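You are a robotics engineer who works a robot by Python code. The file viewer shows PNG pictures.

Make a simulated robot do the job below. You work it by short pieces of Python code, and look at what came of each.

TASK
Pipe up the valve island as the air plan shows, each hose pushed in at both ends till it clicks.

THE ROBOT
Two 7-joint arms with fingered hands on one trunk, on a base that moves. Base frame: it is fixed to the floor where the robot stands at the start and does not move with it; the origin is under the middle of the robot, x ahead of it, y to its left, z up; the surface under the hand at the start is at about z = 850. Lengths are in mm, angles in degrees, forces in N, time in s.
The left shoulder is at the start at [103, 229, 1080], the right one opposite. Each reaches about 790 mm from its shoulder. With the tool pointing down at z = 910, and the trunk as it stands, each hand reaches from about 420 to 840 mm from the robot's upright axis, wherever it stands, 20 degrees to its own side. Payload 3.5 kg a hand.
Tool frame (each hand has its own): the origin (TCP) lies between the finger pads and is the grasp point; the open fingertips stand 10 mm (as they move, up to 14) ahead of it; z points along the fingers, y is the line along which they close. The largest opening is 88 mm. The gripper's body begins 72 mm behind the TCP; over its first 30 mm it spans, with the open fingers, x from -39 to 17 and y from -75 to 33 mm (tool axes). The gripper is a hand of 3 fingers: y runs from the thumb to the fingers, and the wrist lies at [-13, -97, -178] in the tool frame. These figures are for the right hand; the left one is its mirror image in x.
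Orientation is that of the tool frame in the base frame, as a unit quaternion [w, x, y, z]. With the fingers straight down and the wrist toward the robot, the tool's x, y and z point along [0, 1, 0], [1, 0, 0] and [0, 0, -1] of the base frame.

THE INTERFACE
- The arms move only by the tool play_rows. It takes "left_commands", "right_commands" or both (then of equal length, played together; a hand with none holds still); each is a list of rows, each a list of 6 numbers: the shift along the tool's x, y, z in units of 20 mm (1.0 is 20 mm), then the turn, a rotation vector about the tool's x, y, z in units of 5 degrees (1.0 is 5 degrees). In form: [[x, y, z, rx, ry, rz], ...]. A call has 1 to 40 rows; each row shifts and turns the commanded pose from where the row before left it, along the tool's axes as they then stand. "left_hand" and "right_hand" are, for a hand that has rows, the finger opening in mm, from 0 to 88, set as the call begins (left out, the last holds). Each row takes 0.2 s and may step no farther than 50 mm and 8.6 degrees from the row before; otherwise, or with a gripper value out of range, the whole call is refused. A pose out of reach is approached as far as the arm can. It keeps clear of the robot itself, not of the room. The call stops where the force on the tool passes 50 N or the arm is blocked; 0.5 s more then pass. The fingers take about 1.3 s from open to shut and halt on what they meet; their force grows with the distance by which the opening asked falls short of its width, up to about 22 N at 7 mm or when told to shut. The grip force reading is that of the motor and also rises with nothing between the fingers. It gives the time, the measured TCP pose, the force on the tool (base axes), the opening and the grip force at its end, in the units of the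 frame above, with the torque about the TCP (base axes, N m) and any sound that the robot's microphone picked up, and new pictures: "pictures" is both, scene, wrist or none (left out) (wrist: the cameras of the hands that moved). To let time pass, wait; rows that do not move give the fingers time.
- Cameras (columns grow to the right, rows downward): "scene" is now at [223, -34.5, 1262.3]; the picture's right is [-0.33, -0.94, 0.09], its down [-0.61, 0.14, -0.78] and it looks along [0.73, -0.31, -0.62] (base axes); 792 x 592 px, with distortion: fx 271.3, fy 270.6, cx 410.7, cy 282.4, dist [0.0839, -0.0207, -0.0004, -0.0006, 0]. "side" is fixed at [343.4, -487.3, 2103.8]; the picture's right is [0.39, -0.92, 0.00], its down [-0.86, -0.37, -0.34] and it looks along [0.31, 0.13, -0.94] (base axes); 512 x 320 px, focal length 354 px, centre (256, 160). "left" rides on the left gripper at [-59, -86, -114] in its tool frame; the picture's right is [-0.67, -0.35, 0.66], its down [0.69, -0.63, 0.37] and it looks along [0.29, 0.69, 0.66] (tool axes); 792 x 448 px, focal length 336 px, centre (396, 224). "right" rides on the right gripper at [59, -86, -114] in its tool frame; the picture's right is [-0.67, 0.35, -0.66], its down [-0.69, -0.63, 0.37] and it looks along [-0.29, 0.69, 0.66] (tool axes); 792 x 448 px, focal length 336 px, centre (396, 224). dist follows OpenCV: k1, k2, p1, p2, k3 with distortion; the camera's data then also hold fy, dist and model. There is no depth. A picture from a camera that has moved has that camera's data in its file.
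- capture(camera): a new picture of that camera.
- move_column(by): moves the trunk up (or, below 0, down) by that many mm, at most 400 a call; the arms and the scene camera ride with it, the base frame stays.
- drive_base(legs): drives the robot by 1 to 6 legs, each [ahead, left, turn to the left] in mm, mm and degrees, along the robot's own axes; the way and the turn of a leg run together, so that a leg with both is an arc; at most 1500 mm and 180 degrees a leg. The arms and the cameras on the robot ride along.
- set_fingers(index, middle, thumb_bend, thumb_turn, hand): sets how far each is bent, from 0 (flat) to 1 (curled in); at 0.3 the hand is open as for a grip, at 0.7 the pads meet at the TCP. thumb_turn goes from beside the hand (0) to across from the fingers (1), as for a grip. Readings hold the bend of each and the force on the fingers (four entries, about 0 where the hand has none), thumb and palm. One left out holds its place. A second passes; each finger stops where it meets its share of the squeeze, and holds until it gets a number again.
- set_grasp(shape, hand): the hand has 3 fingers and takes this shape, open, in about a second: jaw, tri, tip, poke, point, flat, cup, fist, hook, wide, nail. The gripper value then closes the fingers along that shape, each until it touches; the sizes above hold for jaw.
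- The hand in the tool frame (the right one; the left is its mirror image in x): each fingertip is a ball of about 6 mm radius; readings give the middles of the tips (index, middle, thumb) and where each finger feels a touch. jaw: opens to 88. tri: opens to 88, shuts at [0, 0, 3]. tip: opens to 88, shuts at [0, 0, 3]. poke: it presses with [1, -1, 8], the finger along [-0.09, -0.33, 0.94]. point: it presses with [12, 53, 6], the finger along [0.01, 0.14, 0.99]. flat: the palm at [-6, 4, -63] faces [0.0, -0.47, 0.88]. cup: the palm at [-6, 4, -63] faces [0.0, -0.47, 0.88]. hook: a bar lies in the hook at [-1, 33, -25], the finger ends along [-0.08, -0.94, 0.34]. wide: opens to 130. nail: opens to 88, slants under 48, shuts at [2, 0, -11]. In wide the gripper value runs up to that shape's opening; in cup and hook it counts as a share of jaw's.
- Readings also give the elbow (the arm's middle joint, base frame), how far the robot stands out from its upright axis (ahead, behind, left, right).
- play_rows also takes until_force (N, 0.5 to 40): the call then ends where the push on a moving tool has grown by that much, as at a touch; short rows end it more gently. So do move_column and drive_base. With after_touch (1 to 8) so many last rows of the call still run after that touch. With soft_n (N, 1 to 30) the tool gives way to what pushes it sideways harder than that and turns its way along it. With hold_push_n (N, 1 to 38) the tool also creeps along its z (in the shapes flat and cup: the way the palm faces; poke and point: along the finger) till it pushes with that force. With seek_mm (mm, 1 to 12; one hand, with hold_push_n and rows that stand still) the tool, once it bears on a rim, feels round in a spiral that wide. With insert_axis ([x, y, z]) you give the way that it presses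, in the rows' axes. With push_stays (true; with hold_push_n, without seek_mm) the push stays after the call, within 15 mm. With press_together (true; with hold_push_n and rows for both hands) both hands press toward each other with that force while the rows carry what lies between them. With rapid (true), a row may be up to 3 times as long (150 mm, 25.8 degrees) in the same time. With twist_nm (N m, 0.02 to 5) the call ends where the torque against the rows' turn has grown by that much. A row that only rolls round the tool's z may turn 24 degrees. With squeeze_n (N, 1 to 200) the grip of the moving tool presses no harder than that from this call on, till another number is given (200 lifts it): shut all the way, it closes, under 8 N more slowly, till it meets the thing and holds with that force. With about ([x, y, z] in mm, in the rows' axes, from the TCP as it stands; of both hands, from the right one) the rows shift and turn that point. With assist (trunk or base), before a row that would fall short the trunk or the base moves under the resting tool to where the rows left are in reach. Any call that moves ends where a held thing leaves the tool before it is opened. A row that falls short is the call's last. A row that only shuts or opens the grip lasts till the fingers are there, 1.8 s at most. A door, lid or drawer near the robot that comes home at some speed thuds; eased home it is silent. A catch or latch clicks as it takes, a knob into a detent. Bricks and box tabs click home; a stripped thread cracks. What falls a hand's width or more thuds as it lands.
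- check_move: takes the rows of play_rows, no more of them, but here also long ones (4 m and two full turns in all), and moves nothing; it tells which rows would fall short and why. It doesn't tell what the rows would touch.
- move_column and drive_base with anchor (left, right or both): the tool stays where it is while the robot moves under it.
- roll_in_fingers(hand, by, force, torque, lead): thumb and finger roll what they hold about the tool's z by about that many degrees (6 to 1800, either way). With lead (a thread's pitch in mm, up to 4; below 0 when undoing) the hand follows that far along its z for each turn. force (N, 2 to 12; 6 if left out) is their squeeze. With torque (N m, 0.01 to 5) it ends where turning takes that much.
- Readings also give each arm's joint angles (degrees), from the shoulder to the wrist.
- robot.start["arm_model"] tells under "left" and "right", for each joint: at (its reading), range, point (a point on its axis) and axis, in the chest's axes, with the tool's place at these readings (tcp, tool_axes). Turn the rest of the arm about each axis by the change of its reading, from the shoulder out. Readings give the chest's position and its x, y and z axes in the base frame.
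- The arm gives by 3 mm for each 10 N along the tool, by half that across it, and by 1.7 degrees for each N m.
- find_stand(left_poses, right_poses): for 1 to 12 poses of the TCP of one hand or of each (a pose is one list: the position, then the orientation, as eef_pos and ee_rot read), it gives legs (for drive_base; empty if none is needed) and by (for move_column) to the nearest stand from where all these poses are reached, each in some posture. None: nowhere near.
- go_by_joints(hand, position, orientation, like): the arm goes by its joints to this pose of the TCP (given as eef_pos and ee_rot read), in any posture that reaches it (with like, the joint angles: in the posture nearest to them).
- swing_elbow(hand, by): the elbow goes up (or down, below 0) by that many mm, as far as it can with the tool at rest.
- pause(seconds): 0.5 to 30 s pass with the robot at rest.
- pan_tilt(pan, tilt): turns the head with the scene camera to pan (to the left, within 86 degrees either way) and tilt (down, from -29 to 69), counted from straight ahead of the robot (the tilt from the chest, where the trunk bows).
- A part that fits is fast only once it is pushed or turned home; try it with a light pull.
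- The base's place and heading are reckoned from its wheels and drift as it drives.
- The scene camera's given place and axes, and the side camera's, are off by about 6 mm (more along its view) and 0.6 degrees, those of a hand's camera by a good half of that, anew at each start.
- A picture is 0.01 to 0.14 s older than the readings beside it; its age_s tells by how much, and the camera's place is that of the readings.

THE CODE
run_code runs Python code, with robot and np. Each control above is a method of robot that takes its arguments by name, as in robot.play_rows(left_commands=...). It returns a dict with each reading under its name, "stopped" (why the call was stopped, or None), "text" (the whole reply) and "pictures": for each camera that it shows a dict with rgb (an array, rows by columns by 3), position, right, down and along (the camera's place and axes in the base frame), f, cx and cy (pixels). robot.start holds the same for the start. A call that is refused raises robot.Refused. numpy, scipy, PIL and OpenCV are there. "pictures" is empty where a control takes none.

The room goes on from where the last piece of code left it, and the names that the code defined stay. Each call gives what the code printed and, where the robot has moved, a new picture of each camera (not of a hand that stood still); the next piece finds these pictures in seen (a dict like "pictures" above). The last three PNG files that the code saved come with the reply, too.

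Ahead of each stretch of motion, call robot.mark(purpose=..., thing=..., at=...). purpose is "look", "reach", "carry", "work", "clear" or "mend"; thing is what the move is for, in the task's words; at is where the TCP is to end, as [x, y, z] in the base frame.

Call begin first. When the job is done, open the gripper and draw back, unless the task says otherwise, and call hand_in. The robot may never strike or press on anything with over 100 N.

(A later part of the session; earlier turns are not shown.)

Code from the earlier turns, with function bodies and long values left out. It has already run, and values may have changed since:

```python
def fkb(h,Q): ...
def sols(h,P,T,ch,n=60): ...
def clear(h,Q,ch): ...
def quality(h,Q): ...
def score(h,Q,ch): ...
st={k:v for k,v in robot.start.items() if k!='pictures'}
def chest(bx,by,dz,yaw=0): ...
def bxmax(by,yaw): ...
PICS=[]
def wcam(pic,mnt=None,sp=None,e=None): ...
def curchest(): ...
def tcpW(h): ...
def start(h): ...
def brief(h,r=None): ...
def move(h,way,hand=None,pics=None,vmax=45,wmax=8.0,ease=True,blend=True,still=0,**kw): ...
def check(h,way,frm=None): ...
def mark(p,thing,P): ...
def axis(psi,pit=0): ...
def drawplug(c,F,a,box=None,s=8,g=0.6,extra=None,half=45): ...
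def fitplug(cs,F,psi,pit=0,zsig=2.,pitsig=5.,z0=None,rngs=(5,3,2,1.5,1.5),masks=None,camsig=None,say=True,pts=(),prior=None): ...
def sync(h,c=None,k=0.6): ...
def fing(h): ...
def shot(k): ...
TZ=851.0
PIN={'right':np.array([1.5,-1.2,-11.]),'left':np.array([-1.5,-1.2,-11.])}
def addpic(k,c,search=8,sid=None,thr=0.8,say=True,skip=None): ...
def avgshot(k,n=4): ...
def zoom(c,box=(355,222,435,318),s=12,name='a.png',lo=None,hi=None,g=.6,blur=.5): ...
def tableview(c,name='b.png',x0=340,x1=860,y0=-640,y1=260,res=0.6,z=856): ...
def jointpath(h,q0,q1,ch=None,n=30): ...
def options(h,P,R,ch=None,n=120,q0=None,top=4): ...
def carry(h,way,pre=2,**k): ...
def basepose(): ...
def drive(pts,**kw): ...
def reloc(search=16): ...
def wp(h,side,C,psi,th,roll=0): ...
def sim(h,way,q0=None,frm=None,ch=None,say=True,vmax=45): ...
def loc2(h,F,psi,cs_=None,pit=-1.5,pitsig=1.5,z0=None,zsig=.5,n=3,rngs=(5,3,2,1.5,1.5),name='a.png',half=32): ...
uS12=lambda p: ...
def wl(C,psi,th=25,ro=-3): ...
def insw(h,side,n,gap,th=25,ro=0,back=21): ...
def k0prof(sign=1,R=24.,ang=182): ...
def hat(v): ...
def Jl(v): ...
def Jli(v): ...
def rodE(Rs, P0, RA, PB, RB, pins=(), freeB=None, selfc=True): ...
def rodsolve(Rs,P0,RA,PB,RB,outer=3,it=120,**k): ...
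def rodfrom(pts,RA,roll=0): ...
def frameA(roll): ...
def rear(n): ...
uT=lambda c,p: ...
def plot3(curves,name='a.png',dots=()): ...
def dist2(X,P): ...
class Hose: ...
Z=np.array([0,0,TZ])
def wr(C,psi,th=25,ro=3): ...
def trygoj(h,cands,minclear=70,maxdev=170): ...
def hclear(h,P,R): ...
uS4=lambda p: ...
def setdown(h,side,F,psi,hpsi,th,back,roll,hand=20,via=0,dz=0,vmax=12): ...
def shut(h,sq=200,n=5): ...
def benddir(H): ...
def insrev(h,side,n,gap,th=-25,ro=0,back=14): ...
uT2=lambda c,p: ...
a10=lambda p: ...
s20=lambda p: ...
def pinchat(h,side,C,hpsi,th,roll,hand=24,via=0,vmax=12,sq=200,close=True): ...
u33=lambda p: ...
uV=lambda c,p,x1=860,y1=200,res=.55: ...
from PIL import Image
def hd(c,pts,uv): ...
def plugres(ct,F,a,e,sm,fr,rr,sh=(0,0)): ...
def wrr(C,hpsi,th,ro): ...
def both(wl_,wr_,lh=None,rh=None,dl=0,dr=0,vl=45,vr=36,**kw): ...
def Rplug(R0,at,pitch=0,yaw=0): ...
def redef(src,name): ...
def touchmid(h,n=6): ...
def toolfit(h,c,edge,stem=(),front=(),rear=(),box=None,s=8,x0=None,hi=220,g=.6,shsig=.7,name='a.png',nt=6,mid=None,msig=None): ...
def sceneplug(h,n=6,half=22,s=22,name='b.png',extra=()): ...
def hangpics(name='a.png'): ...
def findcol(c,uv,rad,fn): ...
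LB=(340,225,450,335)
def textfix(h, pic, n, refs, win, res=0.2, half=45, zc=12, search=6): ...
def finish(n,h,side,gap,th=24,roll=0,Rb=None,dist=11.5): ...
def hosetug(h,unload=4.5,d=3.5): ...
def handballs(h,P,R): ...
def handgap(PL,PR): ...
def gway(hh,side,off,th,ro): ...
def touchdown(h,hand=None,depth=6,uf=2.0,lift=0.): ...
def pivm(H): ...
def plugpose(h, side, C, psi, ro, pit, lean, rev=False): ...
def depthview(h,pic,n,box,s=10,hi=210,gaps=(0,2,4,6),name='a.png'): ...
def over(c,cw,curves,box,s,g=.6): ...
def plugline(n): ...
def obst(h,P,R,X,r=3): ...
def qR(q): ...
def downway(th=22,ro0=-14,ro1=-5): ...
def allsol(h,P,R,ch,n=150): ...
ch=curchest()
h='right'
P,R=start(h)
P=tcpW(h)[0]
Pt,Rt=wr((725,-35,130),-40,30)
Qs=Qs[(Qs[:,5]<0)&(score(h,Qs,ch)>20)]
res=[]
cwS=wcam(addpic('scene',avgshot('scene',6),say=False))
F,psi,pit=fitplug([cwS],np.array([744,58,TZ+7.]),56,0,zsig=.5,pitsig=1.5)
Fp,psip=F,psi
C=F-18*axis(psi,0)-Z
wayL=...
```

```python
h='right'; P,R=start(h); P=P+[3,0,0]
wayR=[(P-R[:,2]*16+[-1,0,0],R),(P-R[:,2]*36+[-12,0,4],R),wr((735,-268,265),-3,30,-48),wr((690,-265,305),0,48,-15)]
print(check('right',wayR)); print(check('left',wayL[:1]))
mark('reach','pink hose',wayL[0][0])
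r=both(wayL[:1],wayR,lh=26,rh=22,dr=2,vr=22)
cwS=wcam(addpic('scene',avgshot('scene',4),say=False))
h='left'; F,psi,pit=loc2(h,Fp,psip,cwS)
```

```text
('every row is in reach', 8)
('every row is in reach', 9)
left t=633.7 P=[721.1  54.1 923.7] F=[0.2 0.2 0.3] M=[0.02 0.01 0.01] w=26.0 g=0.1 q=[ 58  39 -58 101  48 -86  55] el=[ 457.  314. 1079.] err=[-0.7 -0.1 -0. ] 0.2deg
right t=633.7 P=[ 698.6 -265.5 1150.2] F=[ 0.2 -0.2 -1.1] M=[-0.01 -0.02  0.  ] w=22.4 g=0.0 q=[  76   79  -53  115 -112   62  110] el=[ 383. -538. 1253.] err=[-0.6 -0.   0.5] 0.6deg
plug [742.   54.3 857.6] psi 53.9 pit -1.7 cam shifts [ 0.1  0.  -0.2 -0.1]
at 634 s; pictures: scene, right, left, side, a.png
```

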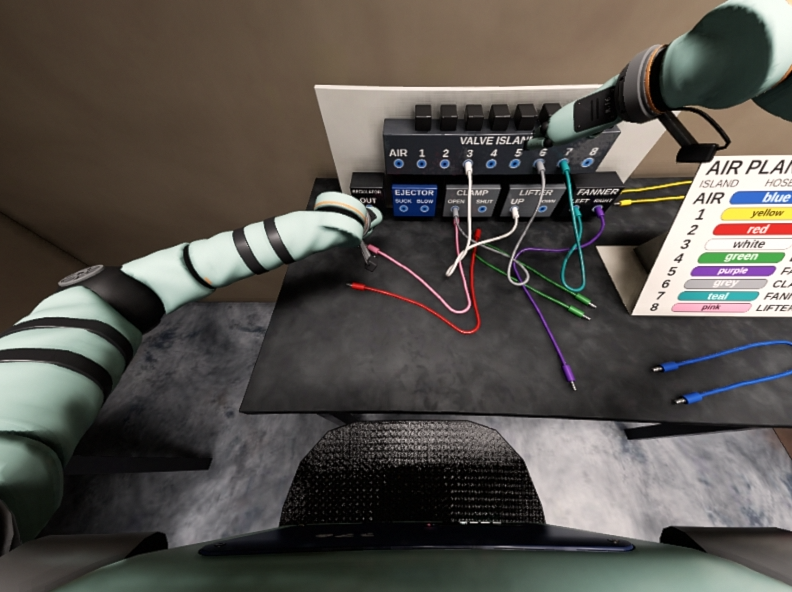

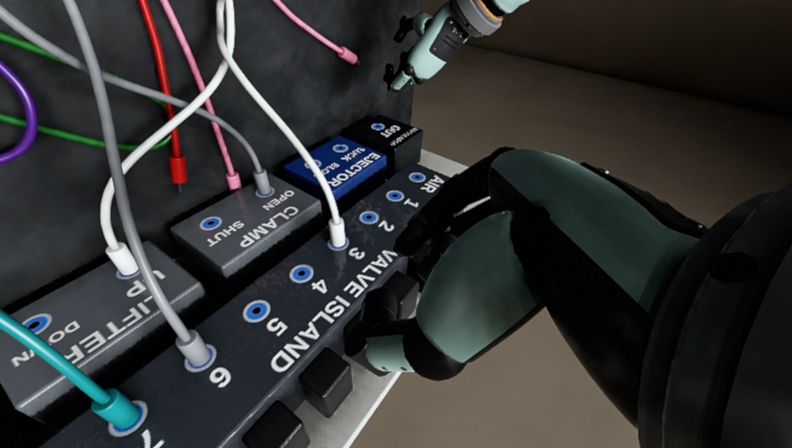

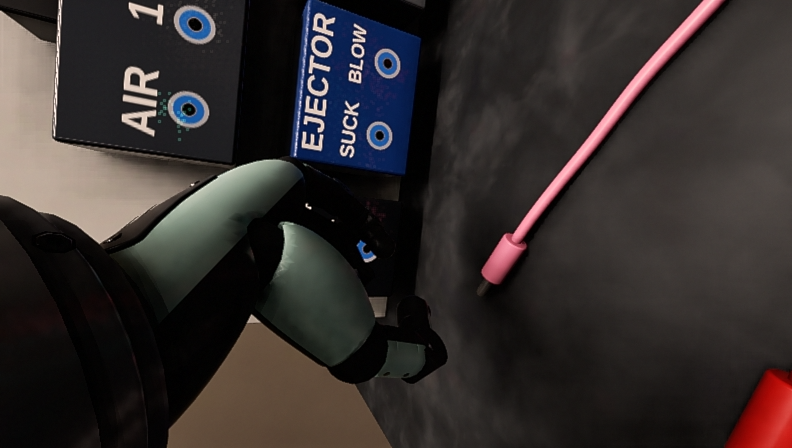

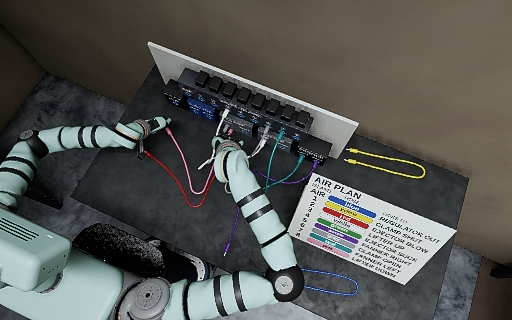

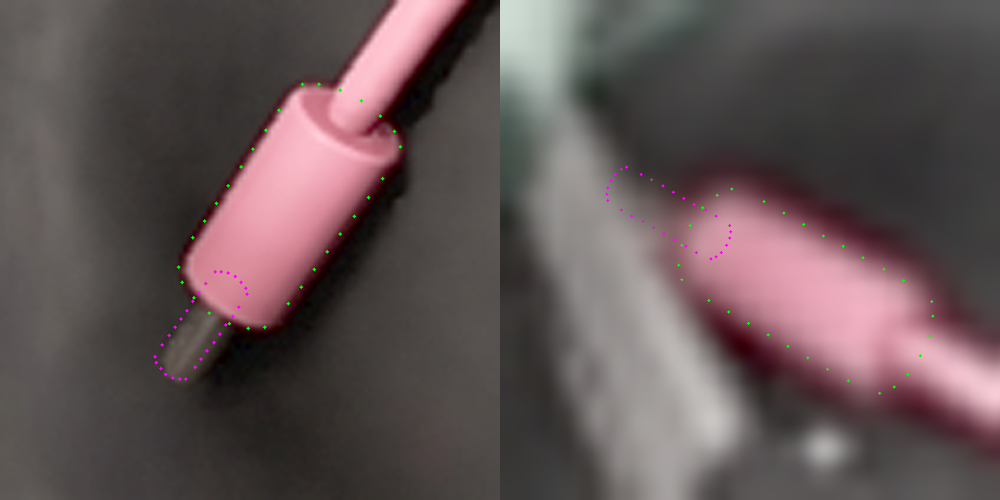

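```python
def takeplug(h,side,F,psi,th=27,ro=None,back=18.5,hand=24,thing='hose',hpsi=None,via=None):
    ro=(3*side if ro is None else ro); C=F-back*axis(psi,0); C[2]=TZ+10.5; hpsi=psi if hpsi is None else hpsi
    Pg,Rg=wp(h,side,C,hpsi,th,ro); mark('reach',thing,Pg-[0,0,3])
    r=move(h,(via or [])+[(Pg+[0,0,22],Rg),(Pg,Rg)],vmax=22,hand=hand)
    P,R=sync(h,shot(h),.8); d=C-(P+R@PIN[h]); print('off',d.round(1))
    if r['stopped'] or np.abs(d[:2]).max()>3.5: print('check'); return
    touchdown(h,depth=7.5); return shut(h,200,4)
h='left'; takeplug(h,-1,F,psi,thing='pink hose')
c=avgshot(h,3); zoom(c,LB,10,'a.png',hi=230,g=.6)
```

```text
left t=635.1 P=[734.2  42.7 853. ] F=[ 0.1  0.3 -0.1] M=[ 0.   -0.01 -0.01] w=24.9 g=0.1 q=[ 56  34 -62  91  37 -75  51] el=[ 453.  292. 1043.] err=[-2.  -0.7  0.5] 0.3deg
   left joints allow a turn about the tool's z of : [110.0, -110.0]
off [ 1.4  0.4 -0.2]
stopped PIN [729.7  39.6   5.9] F [-0.7, 0.3, 2.0]
left t=638.5 P=[734.1  43.3 848. ] F=[-0.8 -0.3  1.4] M=[ 0.   -0.01 -0.01] w=9.1 g=10.5 q=[ 55  33 -62  90  36 -74  51] el=[ 453.  292. 1043.] err=[-0.7 -0.4  0.2] 0.0deg
   left_mean force : [-0.19, 0.17, 1.18]
   left_touch : [[-3.6, 4.8, -10.7], None, [-2.9, -8.5, -11.4]]
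   right_mean force : [0.0, 0.09, -0.1]
   left joints allow a turn about the tool's z of : [110.0, -110.0]
  tips [[-3.4, 9.1, -10.5], [6.8, -2.8, -46.5], [-1.8, -13.1, -12.0]] ff [8.0, 0.0, 0.0, 0.1, 8.0, 0.0] touch [[-3.6, 4.8, -10.7], None, [-2.9, -8.5, -11.4]]
at 639 s; pictures: scene, left, side, a.png
```

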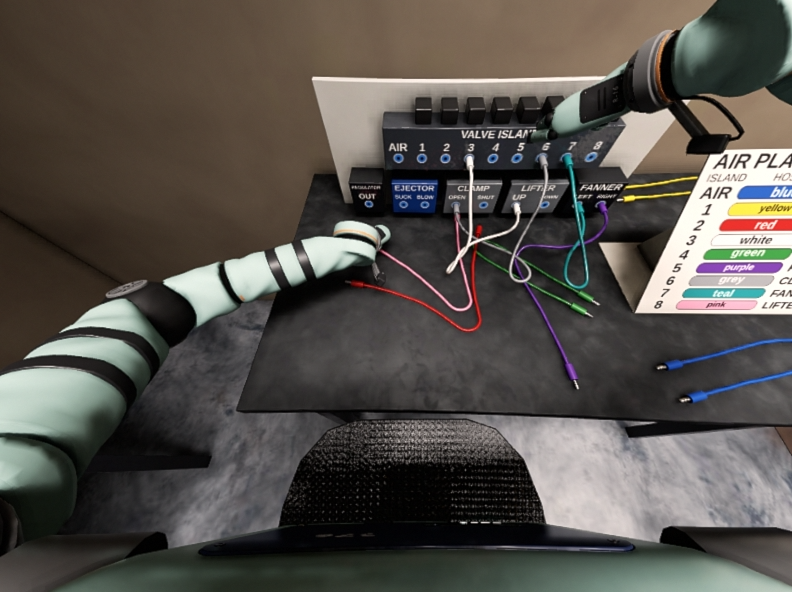

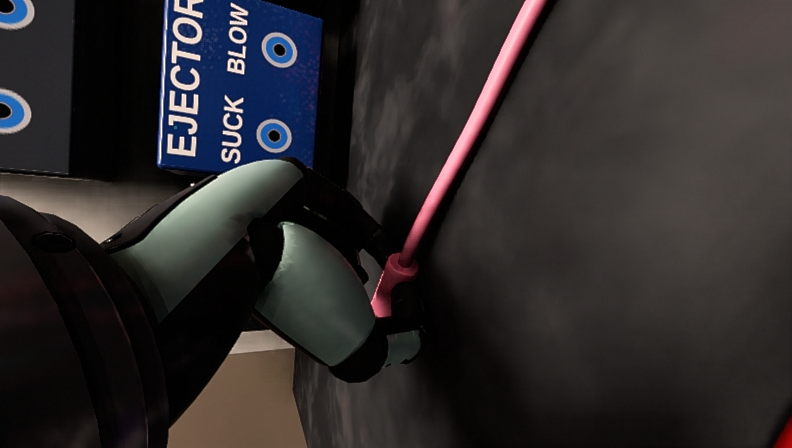

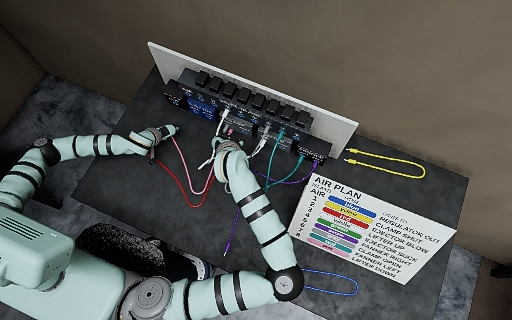

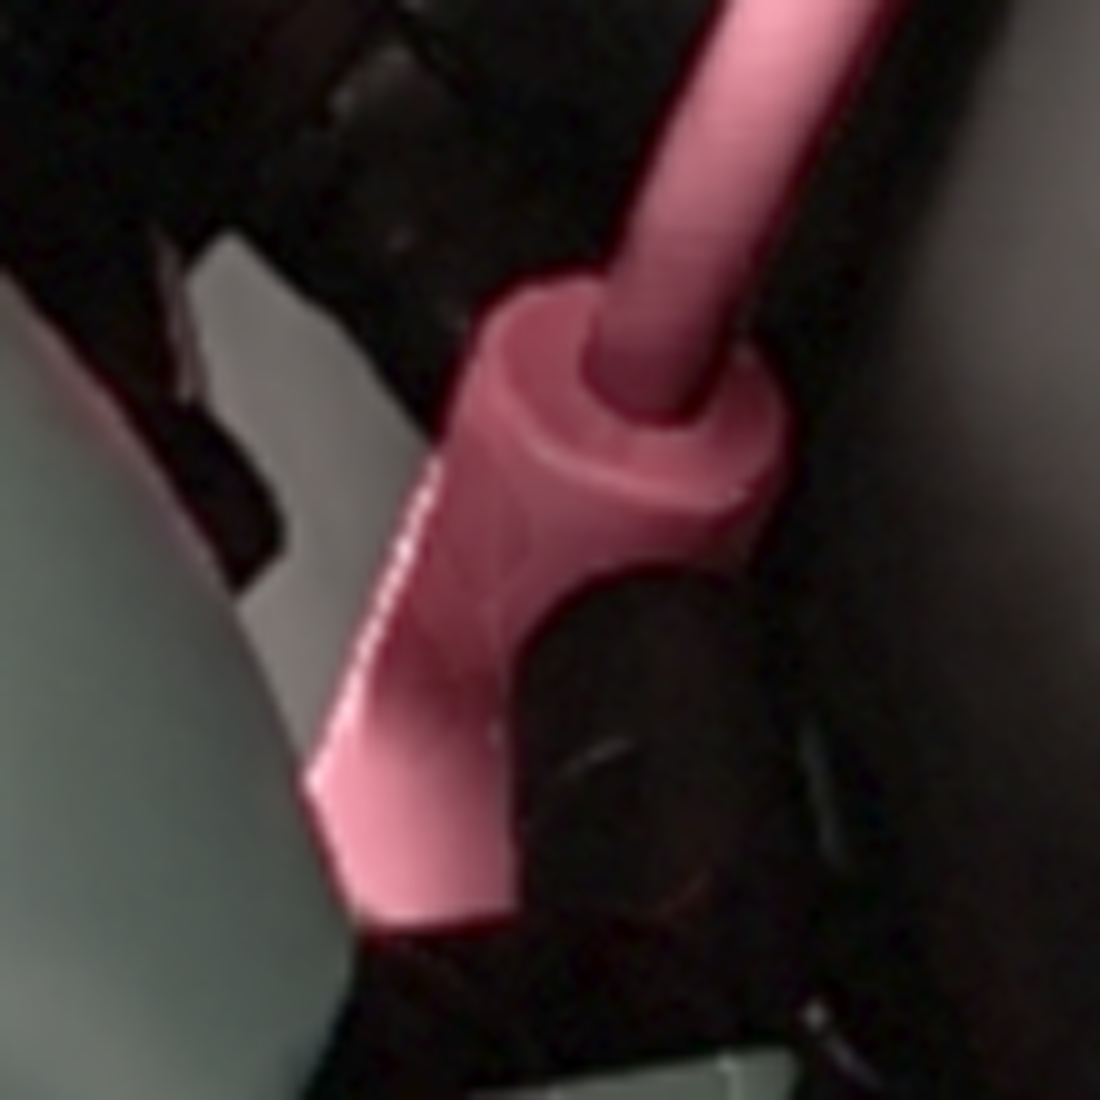

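```python
way=[plugpose('left',-1,(740,100,60),62,0,10,27),plugpose('left',-1,(725,230,120),75,5,22,27),plugpose('left',-1,(690,390,135),82,10,24,27)]
sim('left',way); print(check('left',way))
mark('carry','pink hose',way[-1][0])
r=carry('left',way,vmax=30)
cwS=wcam(addpic('scene',avgshot('scene',4),say=True))
tableview(cwS,'a.png',340,860,-500,400,.6)
```

```text
0 q [ 46  28 -41  94  33 -96  40] minscore 50 lim 50 arm 103 hand 44 body 204
1 q [  38   22  -17  101   23 -114   25] minscore 43 lim 43 arm 70 hand 64 body 169
2 q [  30   32    0  102   28 -112   13] minscore 41 lim 41 arm 52 hand 130 body 148
('every row is in reach', 9)
rows 17
left t=643.1 P=[690.6 398.  983.5] F=[ 0.4 -0.6 -0.3] M=[-0.01  0.04  0.  ] w=7.9 g=10.2 q=[  49   70  -48  104   57 -105   52] el=[ 370.  439. 1141.] err=[-0.4 -1.4  3.3] 0.3deg
   left_touch : [[-3.0, 5.5, -10.8], None, [-3.1, -8.7, -12.3]]
   left joints allow a turn about the tool's z of : [150.0, -130.0]
  tips [[-2.3, 8.1, -11.1], [6.9, -2.1, -49.7], [-3.8, -12.8, -12.8]] ff [8.0, 0.0, 0.0, 0.0, 8.0, 0.0] touch [[-3.0, 5.5, -10.8], None, [-3.1, -8.7, -12.3]]
scene 11 ports; offset [0.  0.4 0.1] spread [0.  0.4 0.3] ncc 0.82
at 643 s; pictures: scene, left, side, a.png
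```

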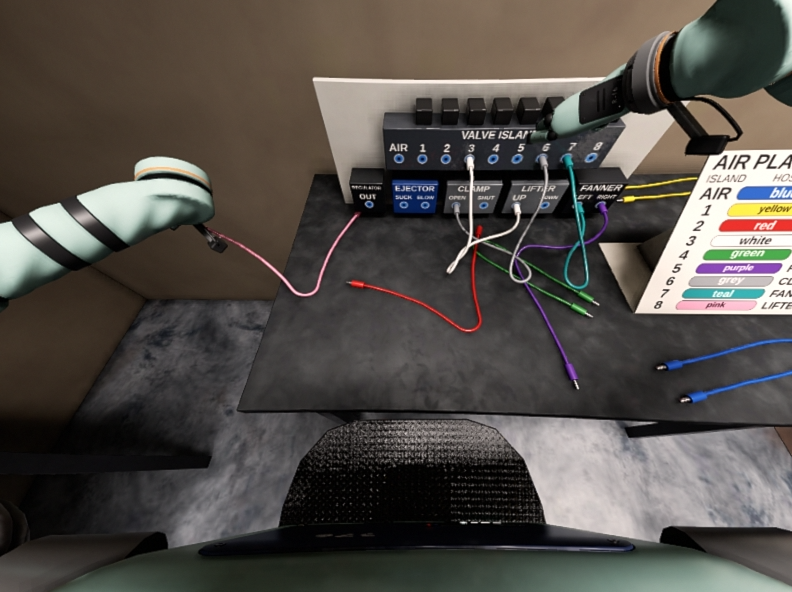

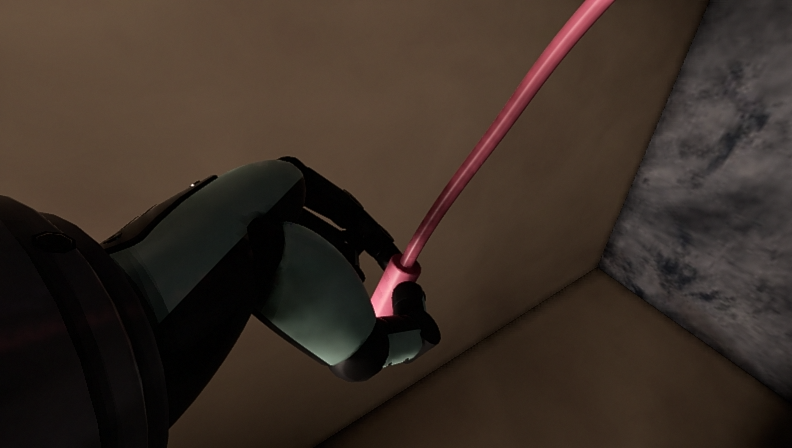

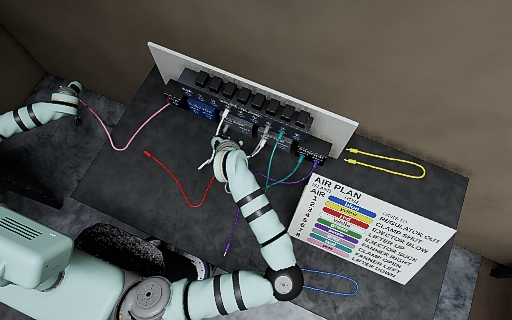

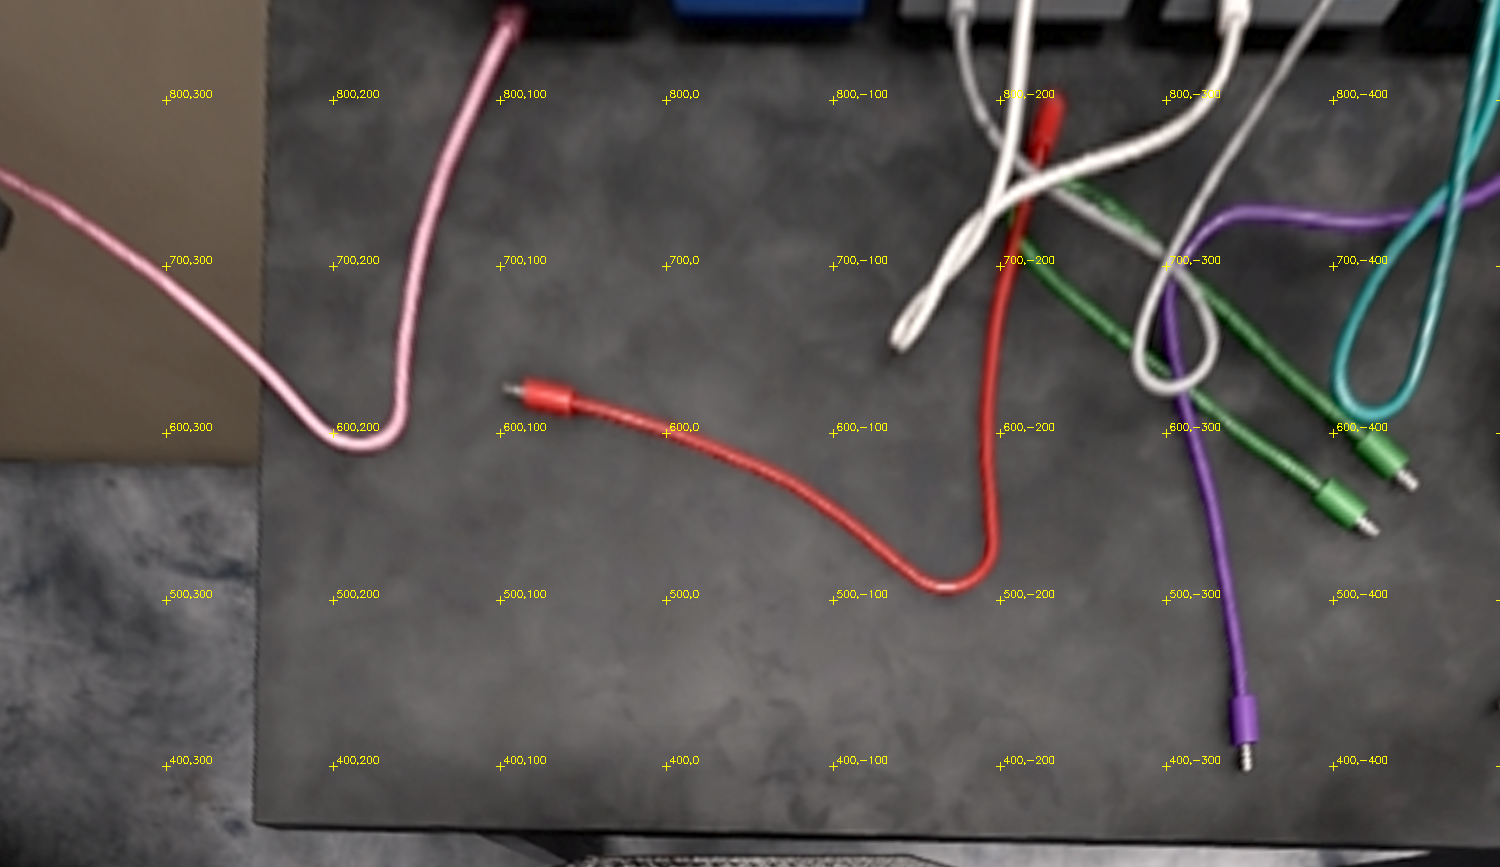

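```python
way=[plugpose('left',-1,(630,375,135),55,10,24,27)]
sim('left',way); print(check('left',way))
ch=curchest()
for Cx,hp in (((720,60,7),-40),((720,100,7),-25),((700,30,7),-45)): print(Cx); allsol('right',*wr(Cx,hp),ch,60)
mark('carry','pink hose',way[-1][0])
r=move('left',way,vmax=25,wmax=6); fing('left')
cwS=wcam(addpic('scene',avgshot('scene',4),say=True))
tableview(cwS,'a.png',340,860,-500,400,.6)
```

```text
0 q [ 14  72 -15 123  47 -82  18] minscore 21 lim 21 arm 232 hand 151 body 289
('every row is in reach', 4)
(720, 60, 7)
    [ 83   8 -93  63  49 -54  59] sc 31 arm 143 hand 19 lim 31 elbow [ 504. -224. 1124.]
    [ 61   3 -58  62  32 -66  34] sc 26 arm 118 hand 19 lim 26 elbow [ 460. -227. 1032.]
    [ 101    2 -123   62 -142   38 -120] sc 22 arm 161 hand 19 lim 22 elbow [ 502. -175. 1195.]
    [ 46 -15 -23  62   9 -67   5] sc 8 arm 79 hand 19 lim 8 elbow [ 392. -169.  984.]
    [ 46 -16 -22  61 152  67 148] sc 7 arm 79 hand 19 lim 7 elbow [ 392. -168.  984.]
    [ 109   -5 -140   62   59  -27   93] sc 7 arm 168 hand 19 lim 7 elbow [ 484. -135. 1219.]
    [  83    8  -93   63 -160   54 -150] sc 4 arm 142 hand 19 lim 4 elbow [ 504. -225. 1123.]
(720, 100, 7)
    [  94    2 -112   54   59  -28   47] sc 25 arm 153 hand 19 lim 25 elbow [ 500. -180. 1161.]
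    [ 70   2 -68  54  45 -49  18] sc 25 arm 127 hand 19 lim 25 elbow [ 476. -210. 1065.]
    [  99   -1 -123   54 -131   22 -135] sc 22 arm 158 hand 19 lim 22 elbow [ 495. -162. 1180.]
    [ 56 -10 -35  53  28 -58  -4] sc 13 arm 100 hand 19 lim 13 elbow [ 428. -180. 1013.]
    [ 108   -9 -144   53 -137   10  -98] sc 3 arm 165 hand 19 lim 3 elbow [ 476. -122. 1204.]
    [  81    4  -89   54 -147   40 -169] sc 3 arm 140 hand 19 lim 3 elbow [ 496. -206. 1112.]
(700, 30, 7)
    [ 85  14 -98  74  48 -62  73] sc 37 arm 146 hand 19 lim 37 elbow [ 512. -249. 1139.]
    [ 63  11 -67  74  36 -74  51] sc 34 arm 121 hand 19 lim 34 elbow [ 473. -265. 1041.]
    [ 44  -5 -37  73  17 -77  23] sc 18 arm 69 hand 19 lim 18 elbow [ 401. -219.  970.]
    [ 105    5 -127   74 -149   44 -107] sc 15 arm 167 hand 19 lim 15 elbow [ 504. -181. 1220.]
    [ 43  -7 -34  73 151  76 157] sc 13 arm 65 hand 19 lim 13 elbow [ 392. -211.  966.]
    [ 112   -1 -138   73   54  -36  106] sc 9 arm 171 hand 19 lim 9 elbow [ 489. -147. 1239.]
left t=644.7 P=[635.5 380.9 981.3] F=[-0.3 -0.2 -0.9] M=[0.01 0.02 0.  ] w=7.4 g=10.4 q=[ 35  91 -46 125  44 -71  36] el=[ 286.  479. 1203.] err=[ 0.3 -2.1  1.1] 0.1deg
   left_touch : [[-3.1, 5.1, -11.1], None, [-1.8, -7.8, -12.2]]
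   left joints allow a turn about the tool's z of : [280.0, -190.0]
  tips [[-3.0, 8.0, -10.9], [7.0, -1.8, -49.5], [-1.0, -13.1, -12.7]] ff [8.2, 0.0, 0.1, 0.0, 8.2, 0.0] touch [[-3.1, 5.1, -11.1], None, [-1.8, -7.8, -12.2]]
scene 11 ports; offset [0.  0.4 0.2] spread [0.  0.4 0.3] ncc 0.82
at 645 s; pictures: scene, left, side, a.png
```

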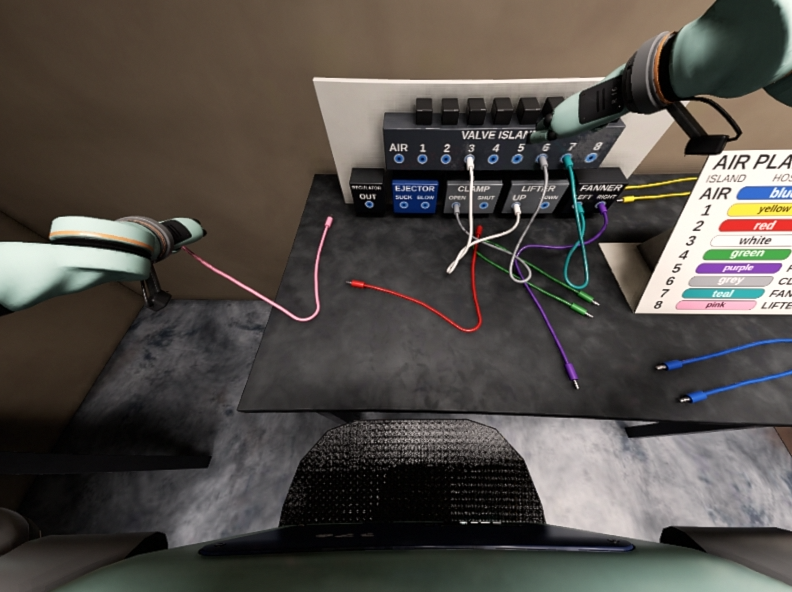

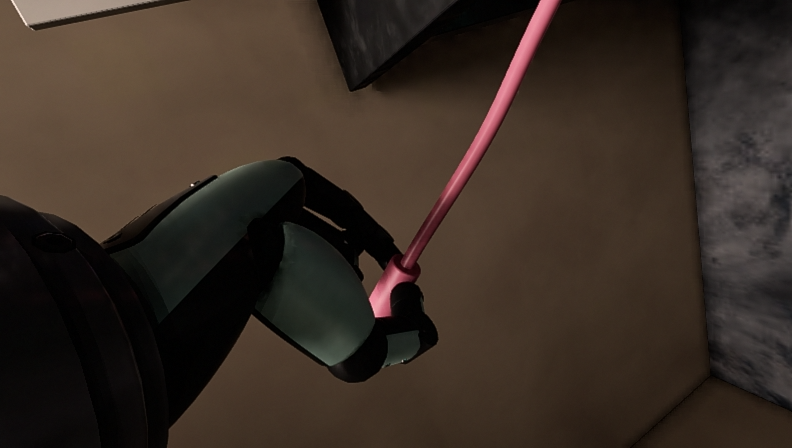

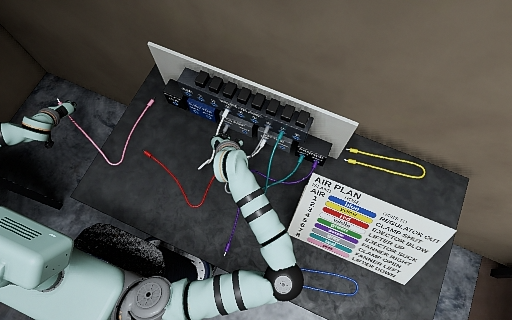

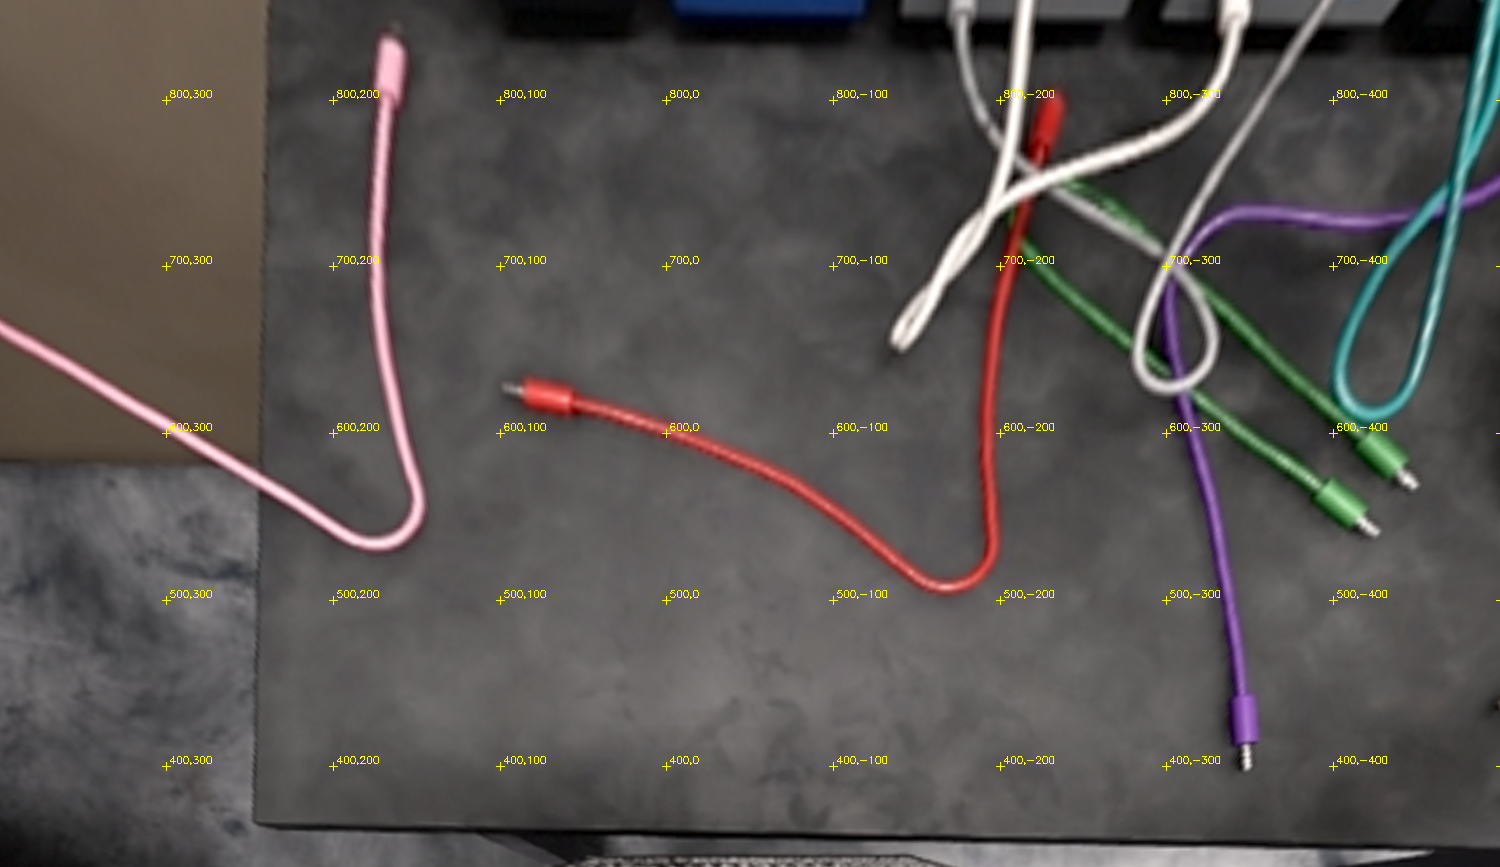

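```python
F,psi,pit=fitplug([cwS],np.array([828,165,TZ+7.]),-4,0,zsig=.5,pitsig=1.5); Image.fromarray(drawplug(cwS,F,axis(psi,pit))).save('a.png')
Fq,psiq=F,psi; Cq=F-18.5*axis(psi,0)-Z
print(curchest()[0],chest(160.4,-49.2,130,0)[0],st['trunk travel left (down, up)'],basepose())
def bestsc2(h,P,R,ch,sg=-1,n=50):
    Q,_=sols(h,P,R,ch,n); Q=Q[Q[:,5]*sg>0] if len(Q) else Q
    return int(score(h,Q,ch).max()) if len(Q) else -99
PL,RL=start('left')
for yaw in (0,10,20):
    for by in (-49,0,50,100,150):
        bx=min(160,bxmax(by,yaw)); ch=chest(bx,by,112,yaw)
        print(yaw,by,round(bx),'R',bestsc2('right',*wr(Cq,psiq,27),ch),'L anchored',bestsc2('left',PL,RL,ch))
```

```text
plug [828.6 164.  858. ] psi -5.6 pit -0.3 cam shifts [0. 0.]
[ 161.37  -50.89 1195.3 ] [ 164.03  -51.4  1194.17] [-271.0, 184.0] (np.float64(161.01607205154392), np.float64(-49.6875819301747), np.float64(0.1344658526981919))
0 -49 160 R -99 L anchored 18
0 0 160 R -99 L anchored 14
0 50 160 R -99 L anchored 12
0 100 160 R 15 L anchored 12
0 150 160 R 27 L anchored 14
10 -49 150 R -99 L anchored 28
10 0 151 R 3 L anchored 24
10 50 152 R 26 L anchored 23
10 100 153 R 37 L anchored 22
10 150 154 R 44 L anchored 24
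20 -49 140 R 12 L anchored 40
20 0 141 R 31 L anchored 37
20 50 142 R 42 L anchored 35
20 100 143 R 50 L anchored 35
20 150 144 R 56 L anchored 36
at 645 s; pictures: a.png
```

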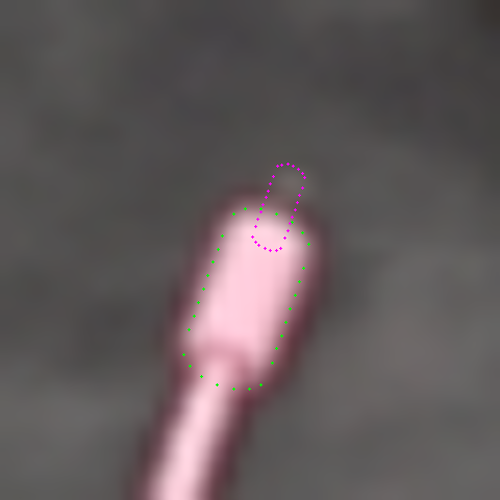

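```python
mark('reach','pink hose',wr(Cq,psiq,27)[0])
r=drive([(138,5,20)],anchor='left'); brief('left'); fing('left'); brief('right')
reloc()
cwS=wcam(PICS[-1]); tableview(cwS,'a.png',340,900,-500,400,.6); print(basepose())
```

```text
legs [[-13.2, 58.2, 19.9]]
left t=648.3 P=[637.9 379.1 981.6] F=[ 0.8  0.1 -0.5] M=[0.   0.01 0.  ] w=8.1 g=10.3 q=[ 60  49 -56 105  46 -84  21] el=[ 276.  483. 1105.]
  tips [[-3.0, 8.0, -10.9], [7.0, -1.8, -49.5], [-1.0, -13.1, -12.7]] ff [8.2, 0.0, 0.0, 0.1, 8.1, 0.0] touch [[-3.4, 5.0, -11.0], None, [-2.5, -9.8, -11.2]]
right t=648.3 P=[ 715.1  -19.7 1149.5] F=[-0.4 -0.2  0.9] M=[-0.01  0.04  0.  ] w=22.4 g=0.0 q=[  77   80  -52  115 -111   63  109] el=[ 511. -381. 1250.]
scene 9 ports; offset [-0.1 -2.9 -0.2] spread [0.  1.5 1.1] ncc 0.92 
rms 0.18 panel [ 827.05   -1.04 1027.82  902.8 ] +- [0. 0. 0. 0.] pitch -49.97 stand [ 9.03  4.58 -0.7 ] +- [1.26 1.6  0.15]
base [137.3   5.   20. ]
(np.float64(137.32192403354557), np.float64(4.992385412284797), np.float64(19.973519161999093))
at 648 s; pictures: scene, right, left, side, a.png
```

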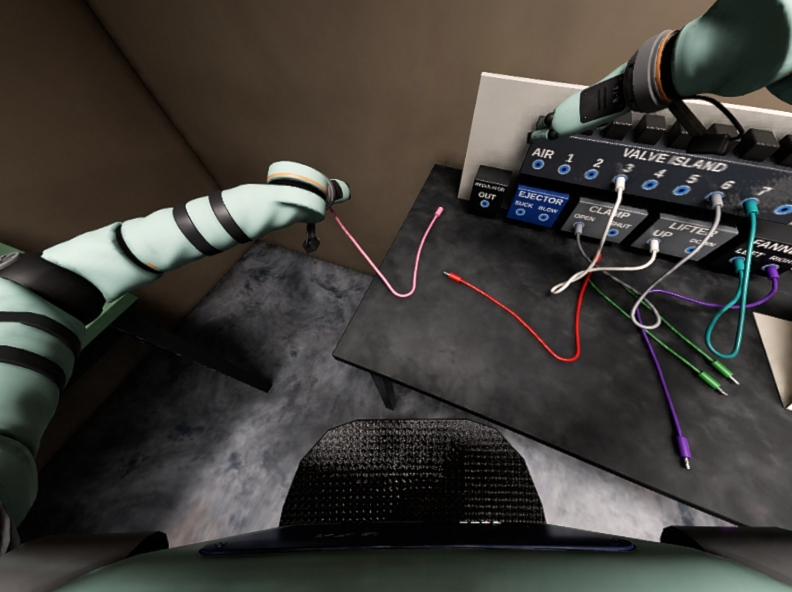

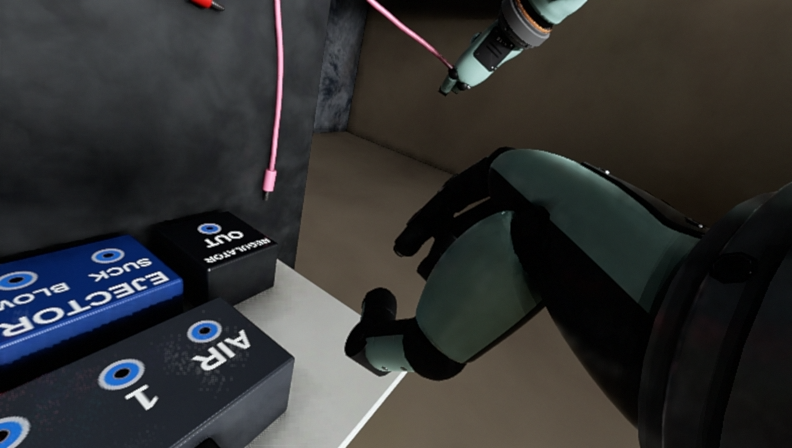

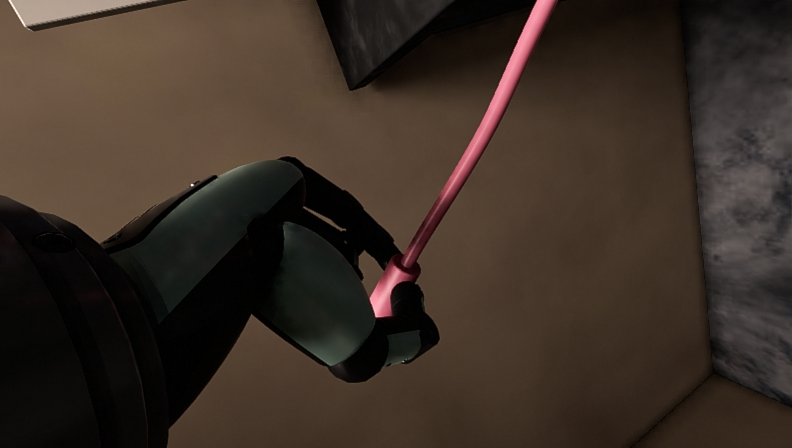

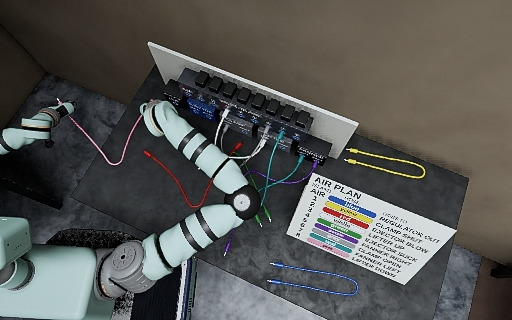

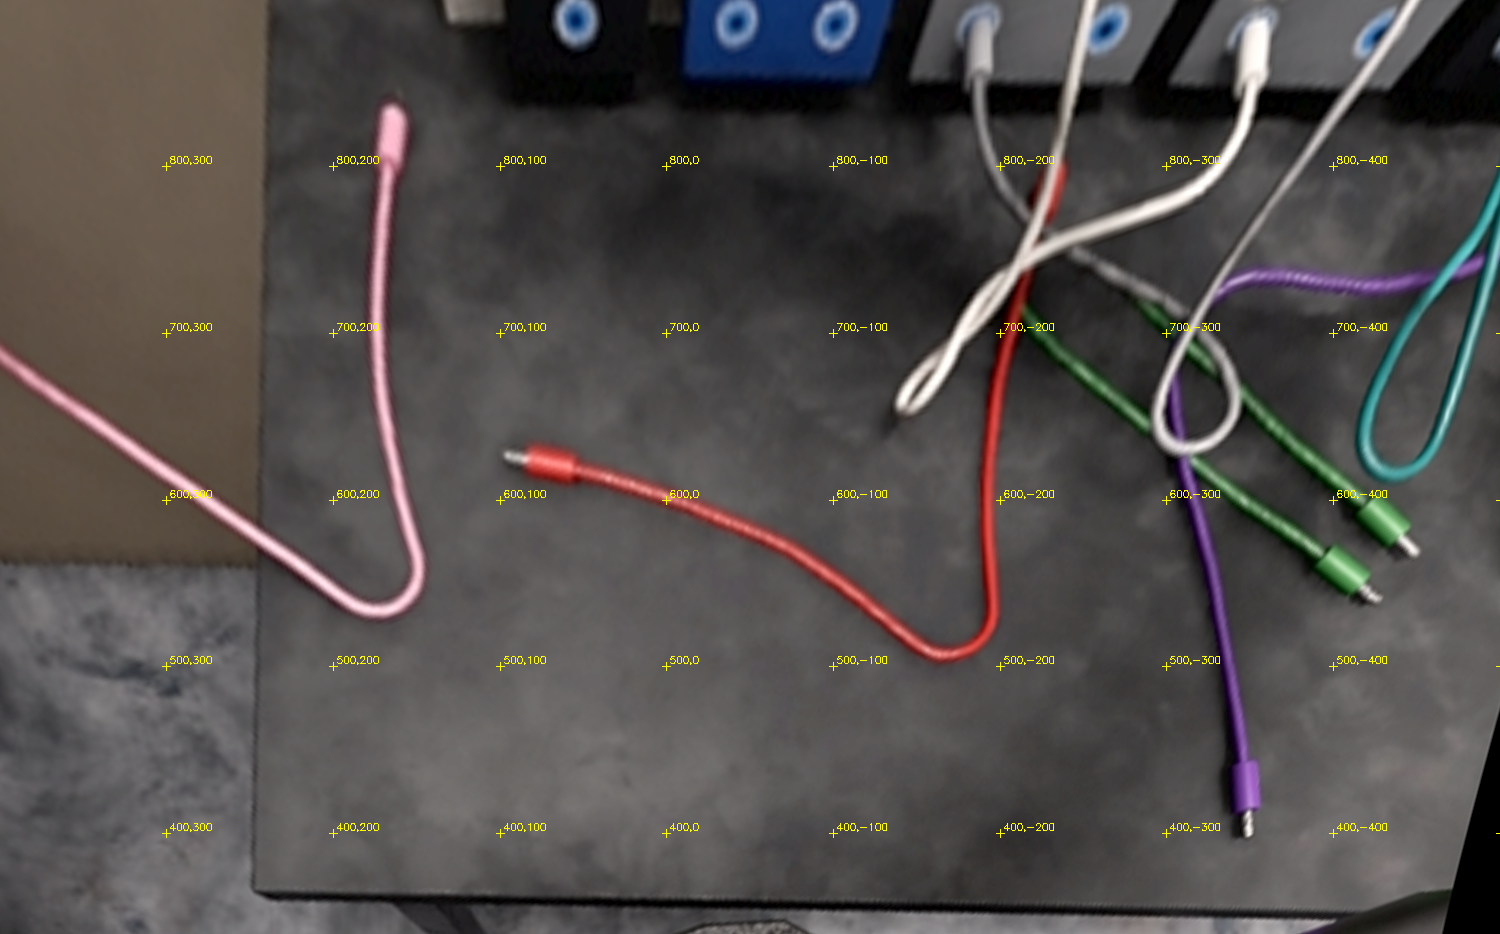

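```python
h='right'; F,psi,pit=loc2(h,Fq,psiq,cwS); Fq,psiq=F,psi; Cq=F-18.5*axis(psi,0)-Z
for off,th in (((-25,-10,85),30),((-45,-15,100),32)):
    Pt,Rt=wr(Cq+off,psiq,th); print(off); Qo=options(h,Pt,Rt,top=3)
```

```text
plug [826.7 162.1 857.9] psi -6.4 pit -1.5 cam shifts [-0.1 -0.  -0.4 -0.2]
(-25, -10, 85)
0 [  67   34  -57   70 -140   50  145] score 24 elbow [ 556. -189. 1101.] {'arm': 113, 'hand': 54, 'tcp': 51, 'body': 250, 'dev': 39, 'zmin': 934, 'maxj': 46}
1 [ 104   33 -126   70 -126    8 -148] score 21 elbow [ 564. -130. 1257.] {'arm': 119, 'hand': 56, 'tcp': 70, 'body': 233, 'dev': 65, 'zmin': 934, 'maxj': 257}
2 [ 106   31 -129   70 -137    6 -133] score 18 elbow [ 561. -122. 1263.] {'arm': 121, 'hand': 56, 'tcp': 70, 'body': 228, 'dev': 66, 'zmin': 933, 'maxj': 242}
3 [ 86  39 -91  71  72 -30   4] score 51 elbow [ 574. -180. 1184.] {'arm': 112, 'hand': 56, 'tcp': 70, 'body': 257, 'dev': 137, 'zmin': 934, 'maxj': 184}
4 [ 74  37 -70  70  70 -42  -3] score 50 elbow [ 566. -190. 1135.] {'arm': 112, 'hand': 52, 'tcp': 64, 'body': 258, 'dev': 154, 'zmin': 934, 'maxj': 181}
5 [ 67  33 -56  70  66 -50  -9] score 50 elbow [ 555. -188. 1099.] {'arm': 113, 'hand': 49, 'tcp': 54, 'body': 249, 'dev': 171, 'zmin': 934, 'maxj': 178}
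(-45, -15, 100)
0 [ 101   40 -114   80 -138   20 -152] score 20 elbow [ 570. -164. 1254.] {'arm': 138, 'hand': 78, 'tcp': 80, 'body': 247, 'dev': 69, 'zmin': 949, 'maxj': 261}
1 [  68   38  -59   80 -146   52  154] score 18 elbow [ 559. -208. 1109.] {'arm': 133, 'hand': 73, 'tcp': 67, 'body': 259, 'dev': 30, 'zmin': 949, 'maxj': 44}
2 [ 107   36 -126   80 -150   14 -127] score 14 elbow [ 563. -142. 1278.] {'arm': 142, 'hand': 78, 'tcp': 80, 'body': 234, 'dev': 73, 'zmin': 949, 'maxj': 237}
3 [ 78  42 -76  80  63 -42   9] score 60 elbow [ 571. -207. 1158.] {'arm': 132, 'hand': 77, 'tcp': 77, 'body': 266, 'dev': 149, 'zmin': 949, 'maxj': 174}
4 [ 69  39 -62  80  62 -51   2] score 60 elbow [ 561. -208. 1117.] {'arm': 133, 'hand': 74, 'tcp': 73, 'body': 260, 'dev': 162, 'zmin': 949, 'maxj': 174}
5 [ 61  32 -46  79  60 -60  -5] score 55 elbow [ 544. -199. 1071.] {'arm': 134, 'hand': 72, 'tcp': 66, 'body': 244, 'dev': 181, 'zmin': 949, 'maxj': 171}
at 648 s; pictures: a.png
```

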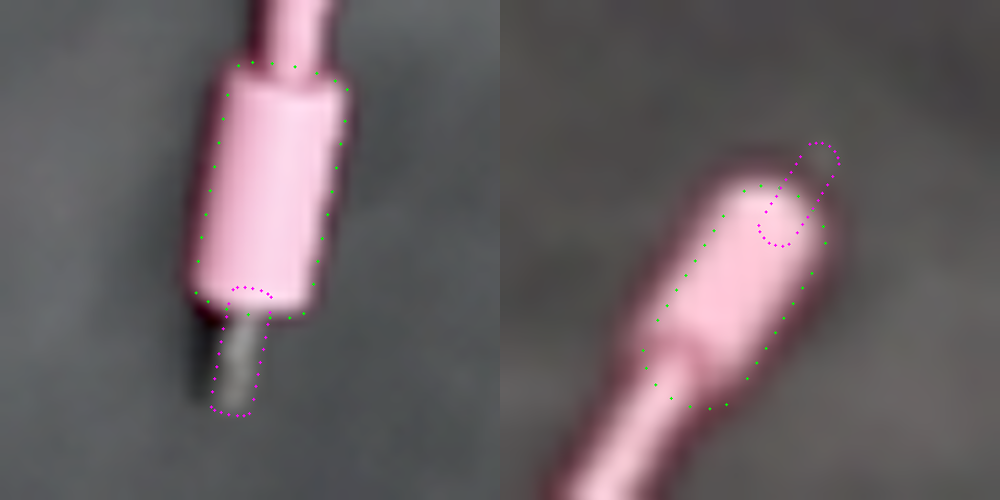

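```python
mark('reach','pink hose',Pt)
r=trygoj(h,[(Pt,Rt,-1,np.array([84,43,-86,80,63,-36,14]))],minclear=60)
F,psi,pit=loc2(h,Fq,psiq,None)
```

```text
[ 88.  43. -93.  80.  61. -33.  19.] {'arm': 134, 'hand': 78, 'tcp': 80, 'body': 262, 'dev': 138, 'zmin': 949, 'maxj': 173}
right t=651.5 P=[771.8 151.  950.4] F=[-0.2 -0.2 -0.9] M=[-0.01  0.03 -0.02] w=22.4 g=0.0 q=[ 87  43 -91  81  62 -34  18] el=[ 578. -199. 1200.] err=[1.2 1.  1. ] 0.4deg
   left_touch : [[-3.4, 4.7, -11.2], None, [-2.2, -10.0, -12.2]]
plug [827.  163.1 857.9] psi -5.8 pit -2.1 cam shifts [-0. -0.]
at 652 s; pictures: scene, right, side, a.png
```

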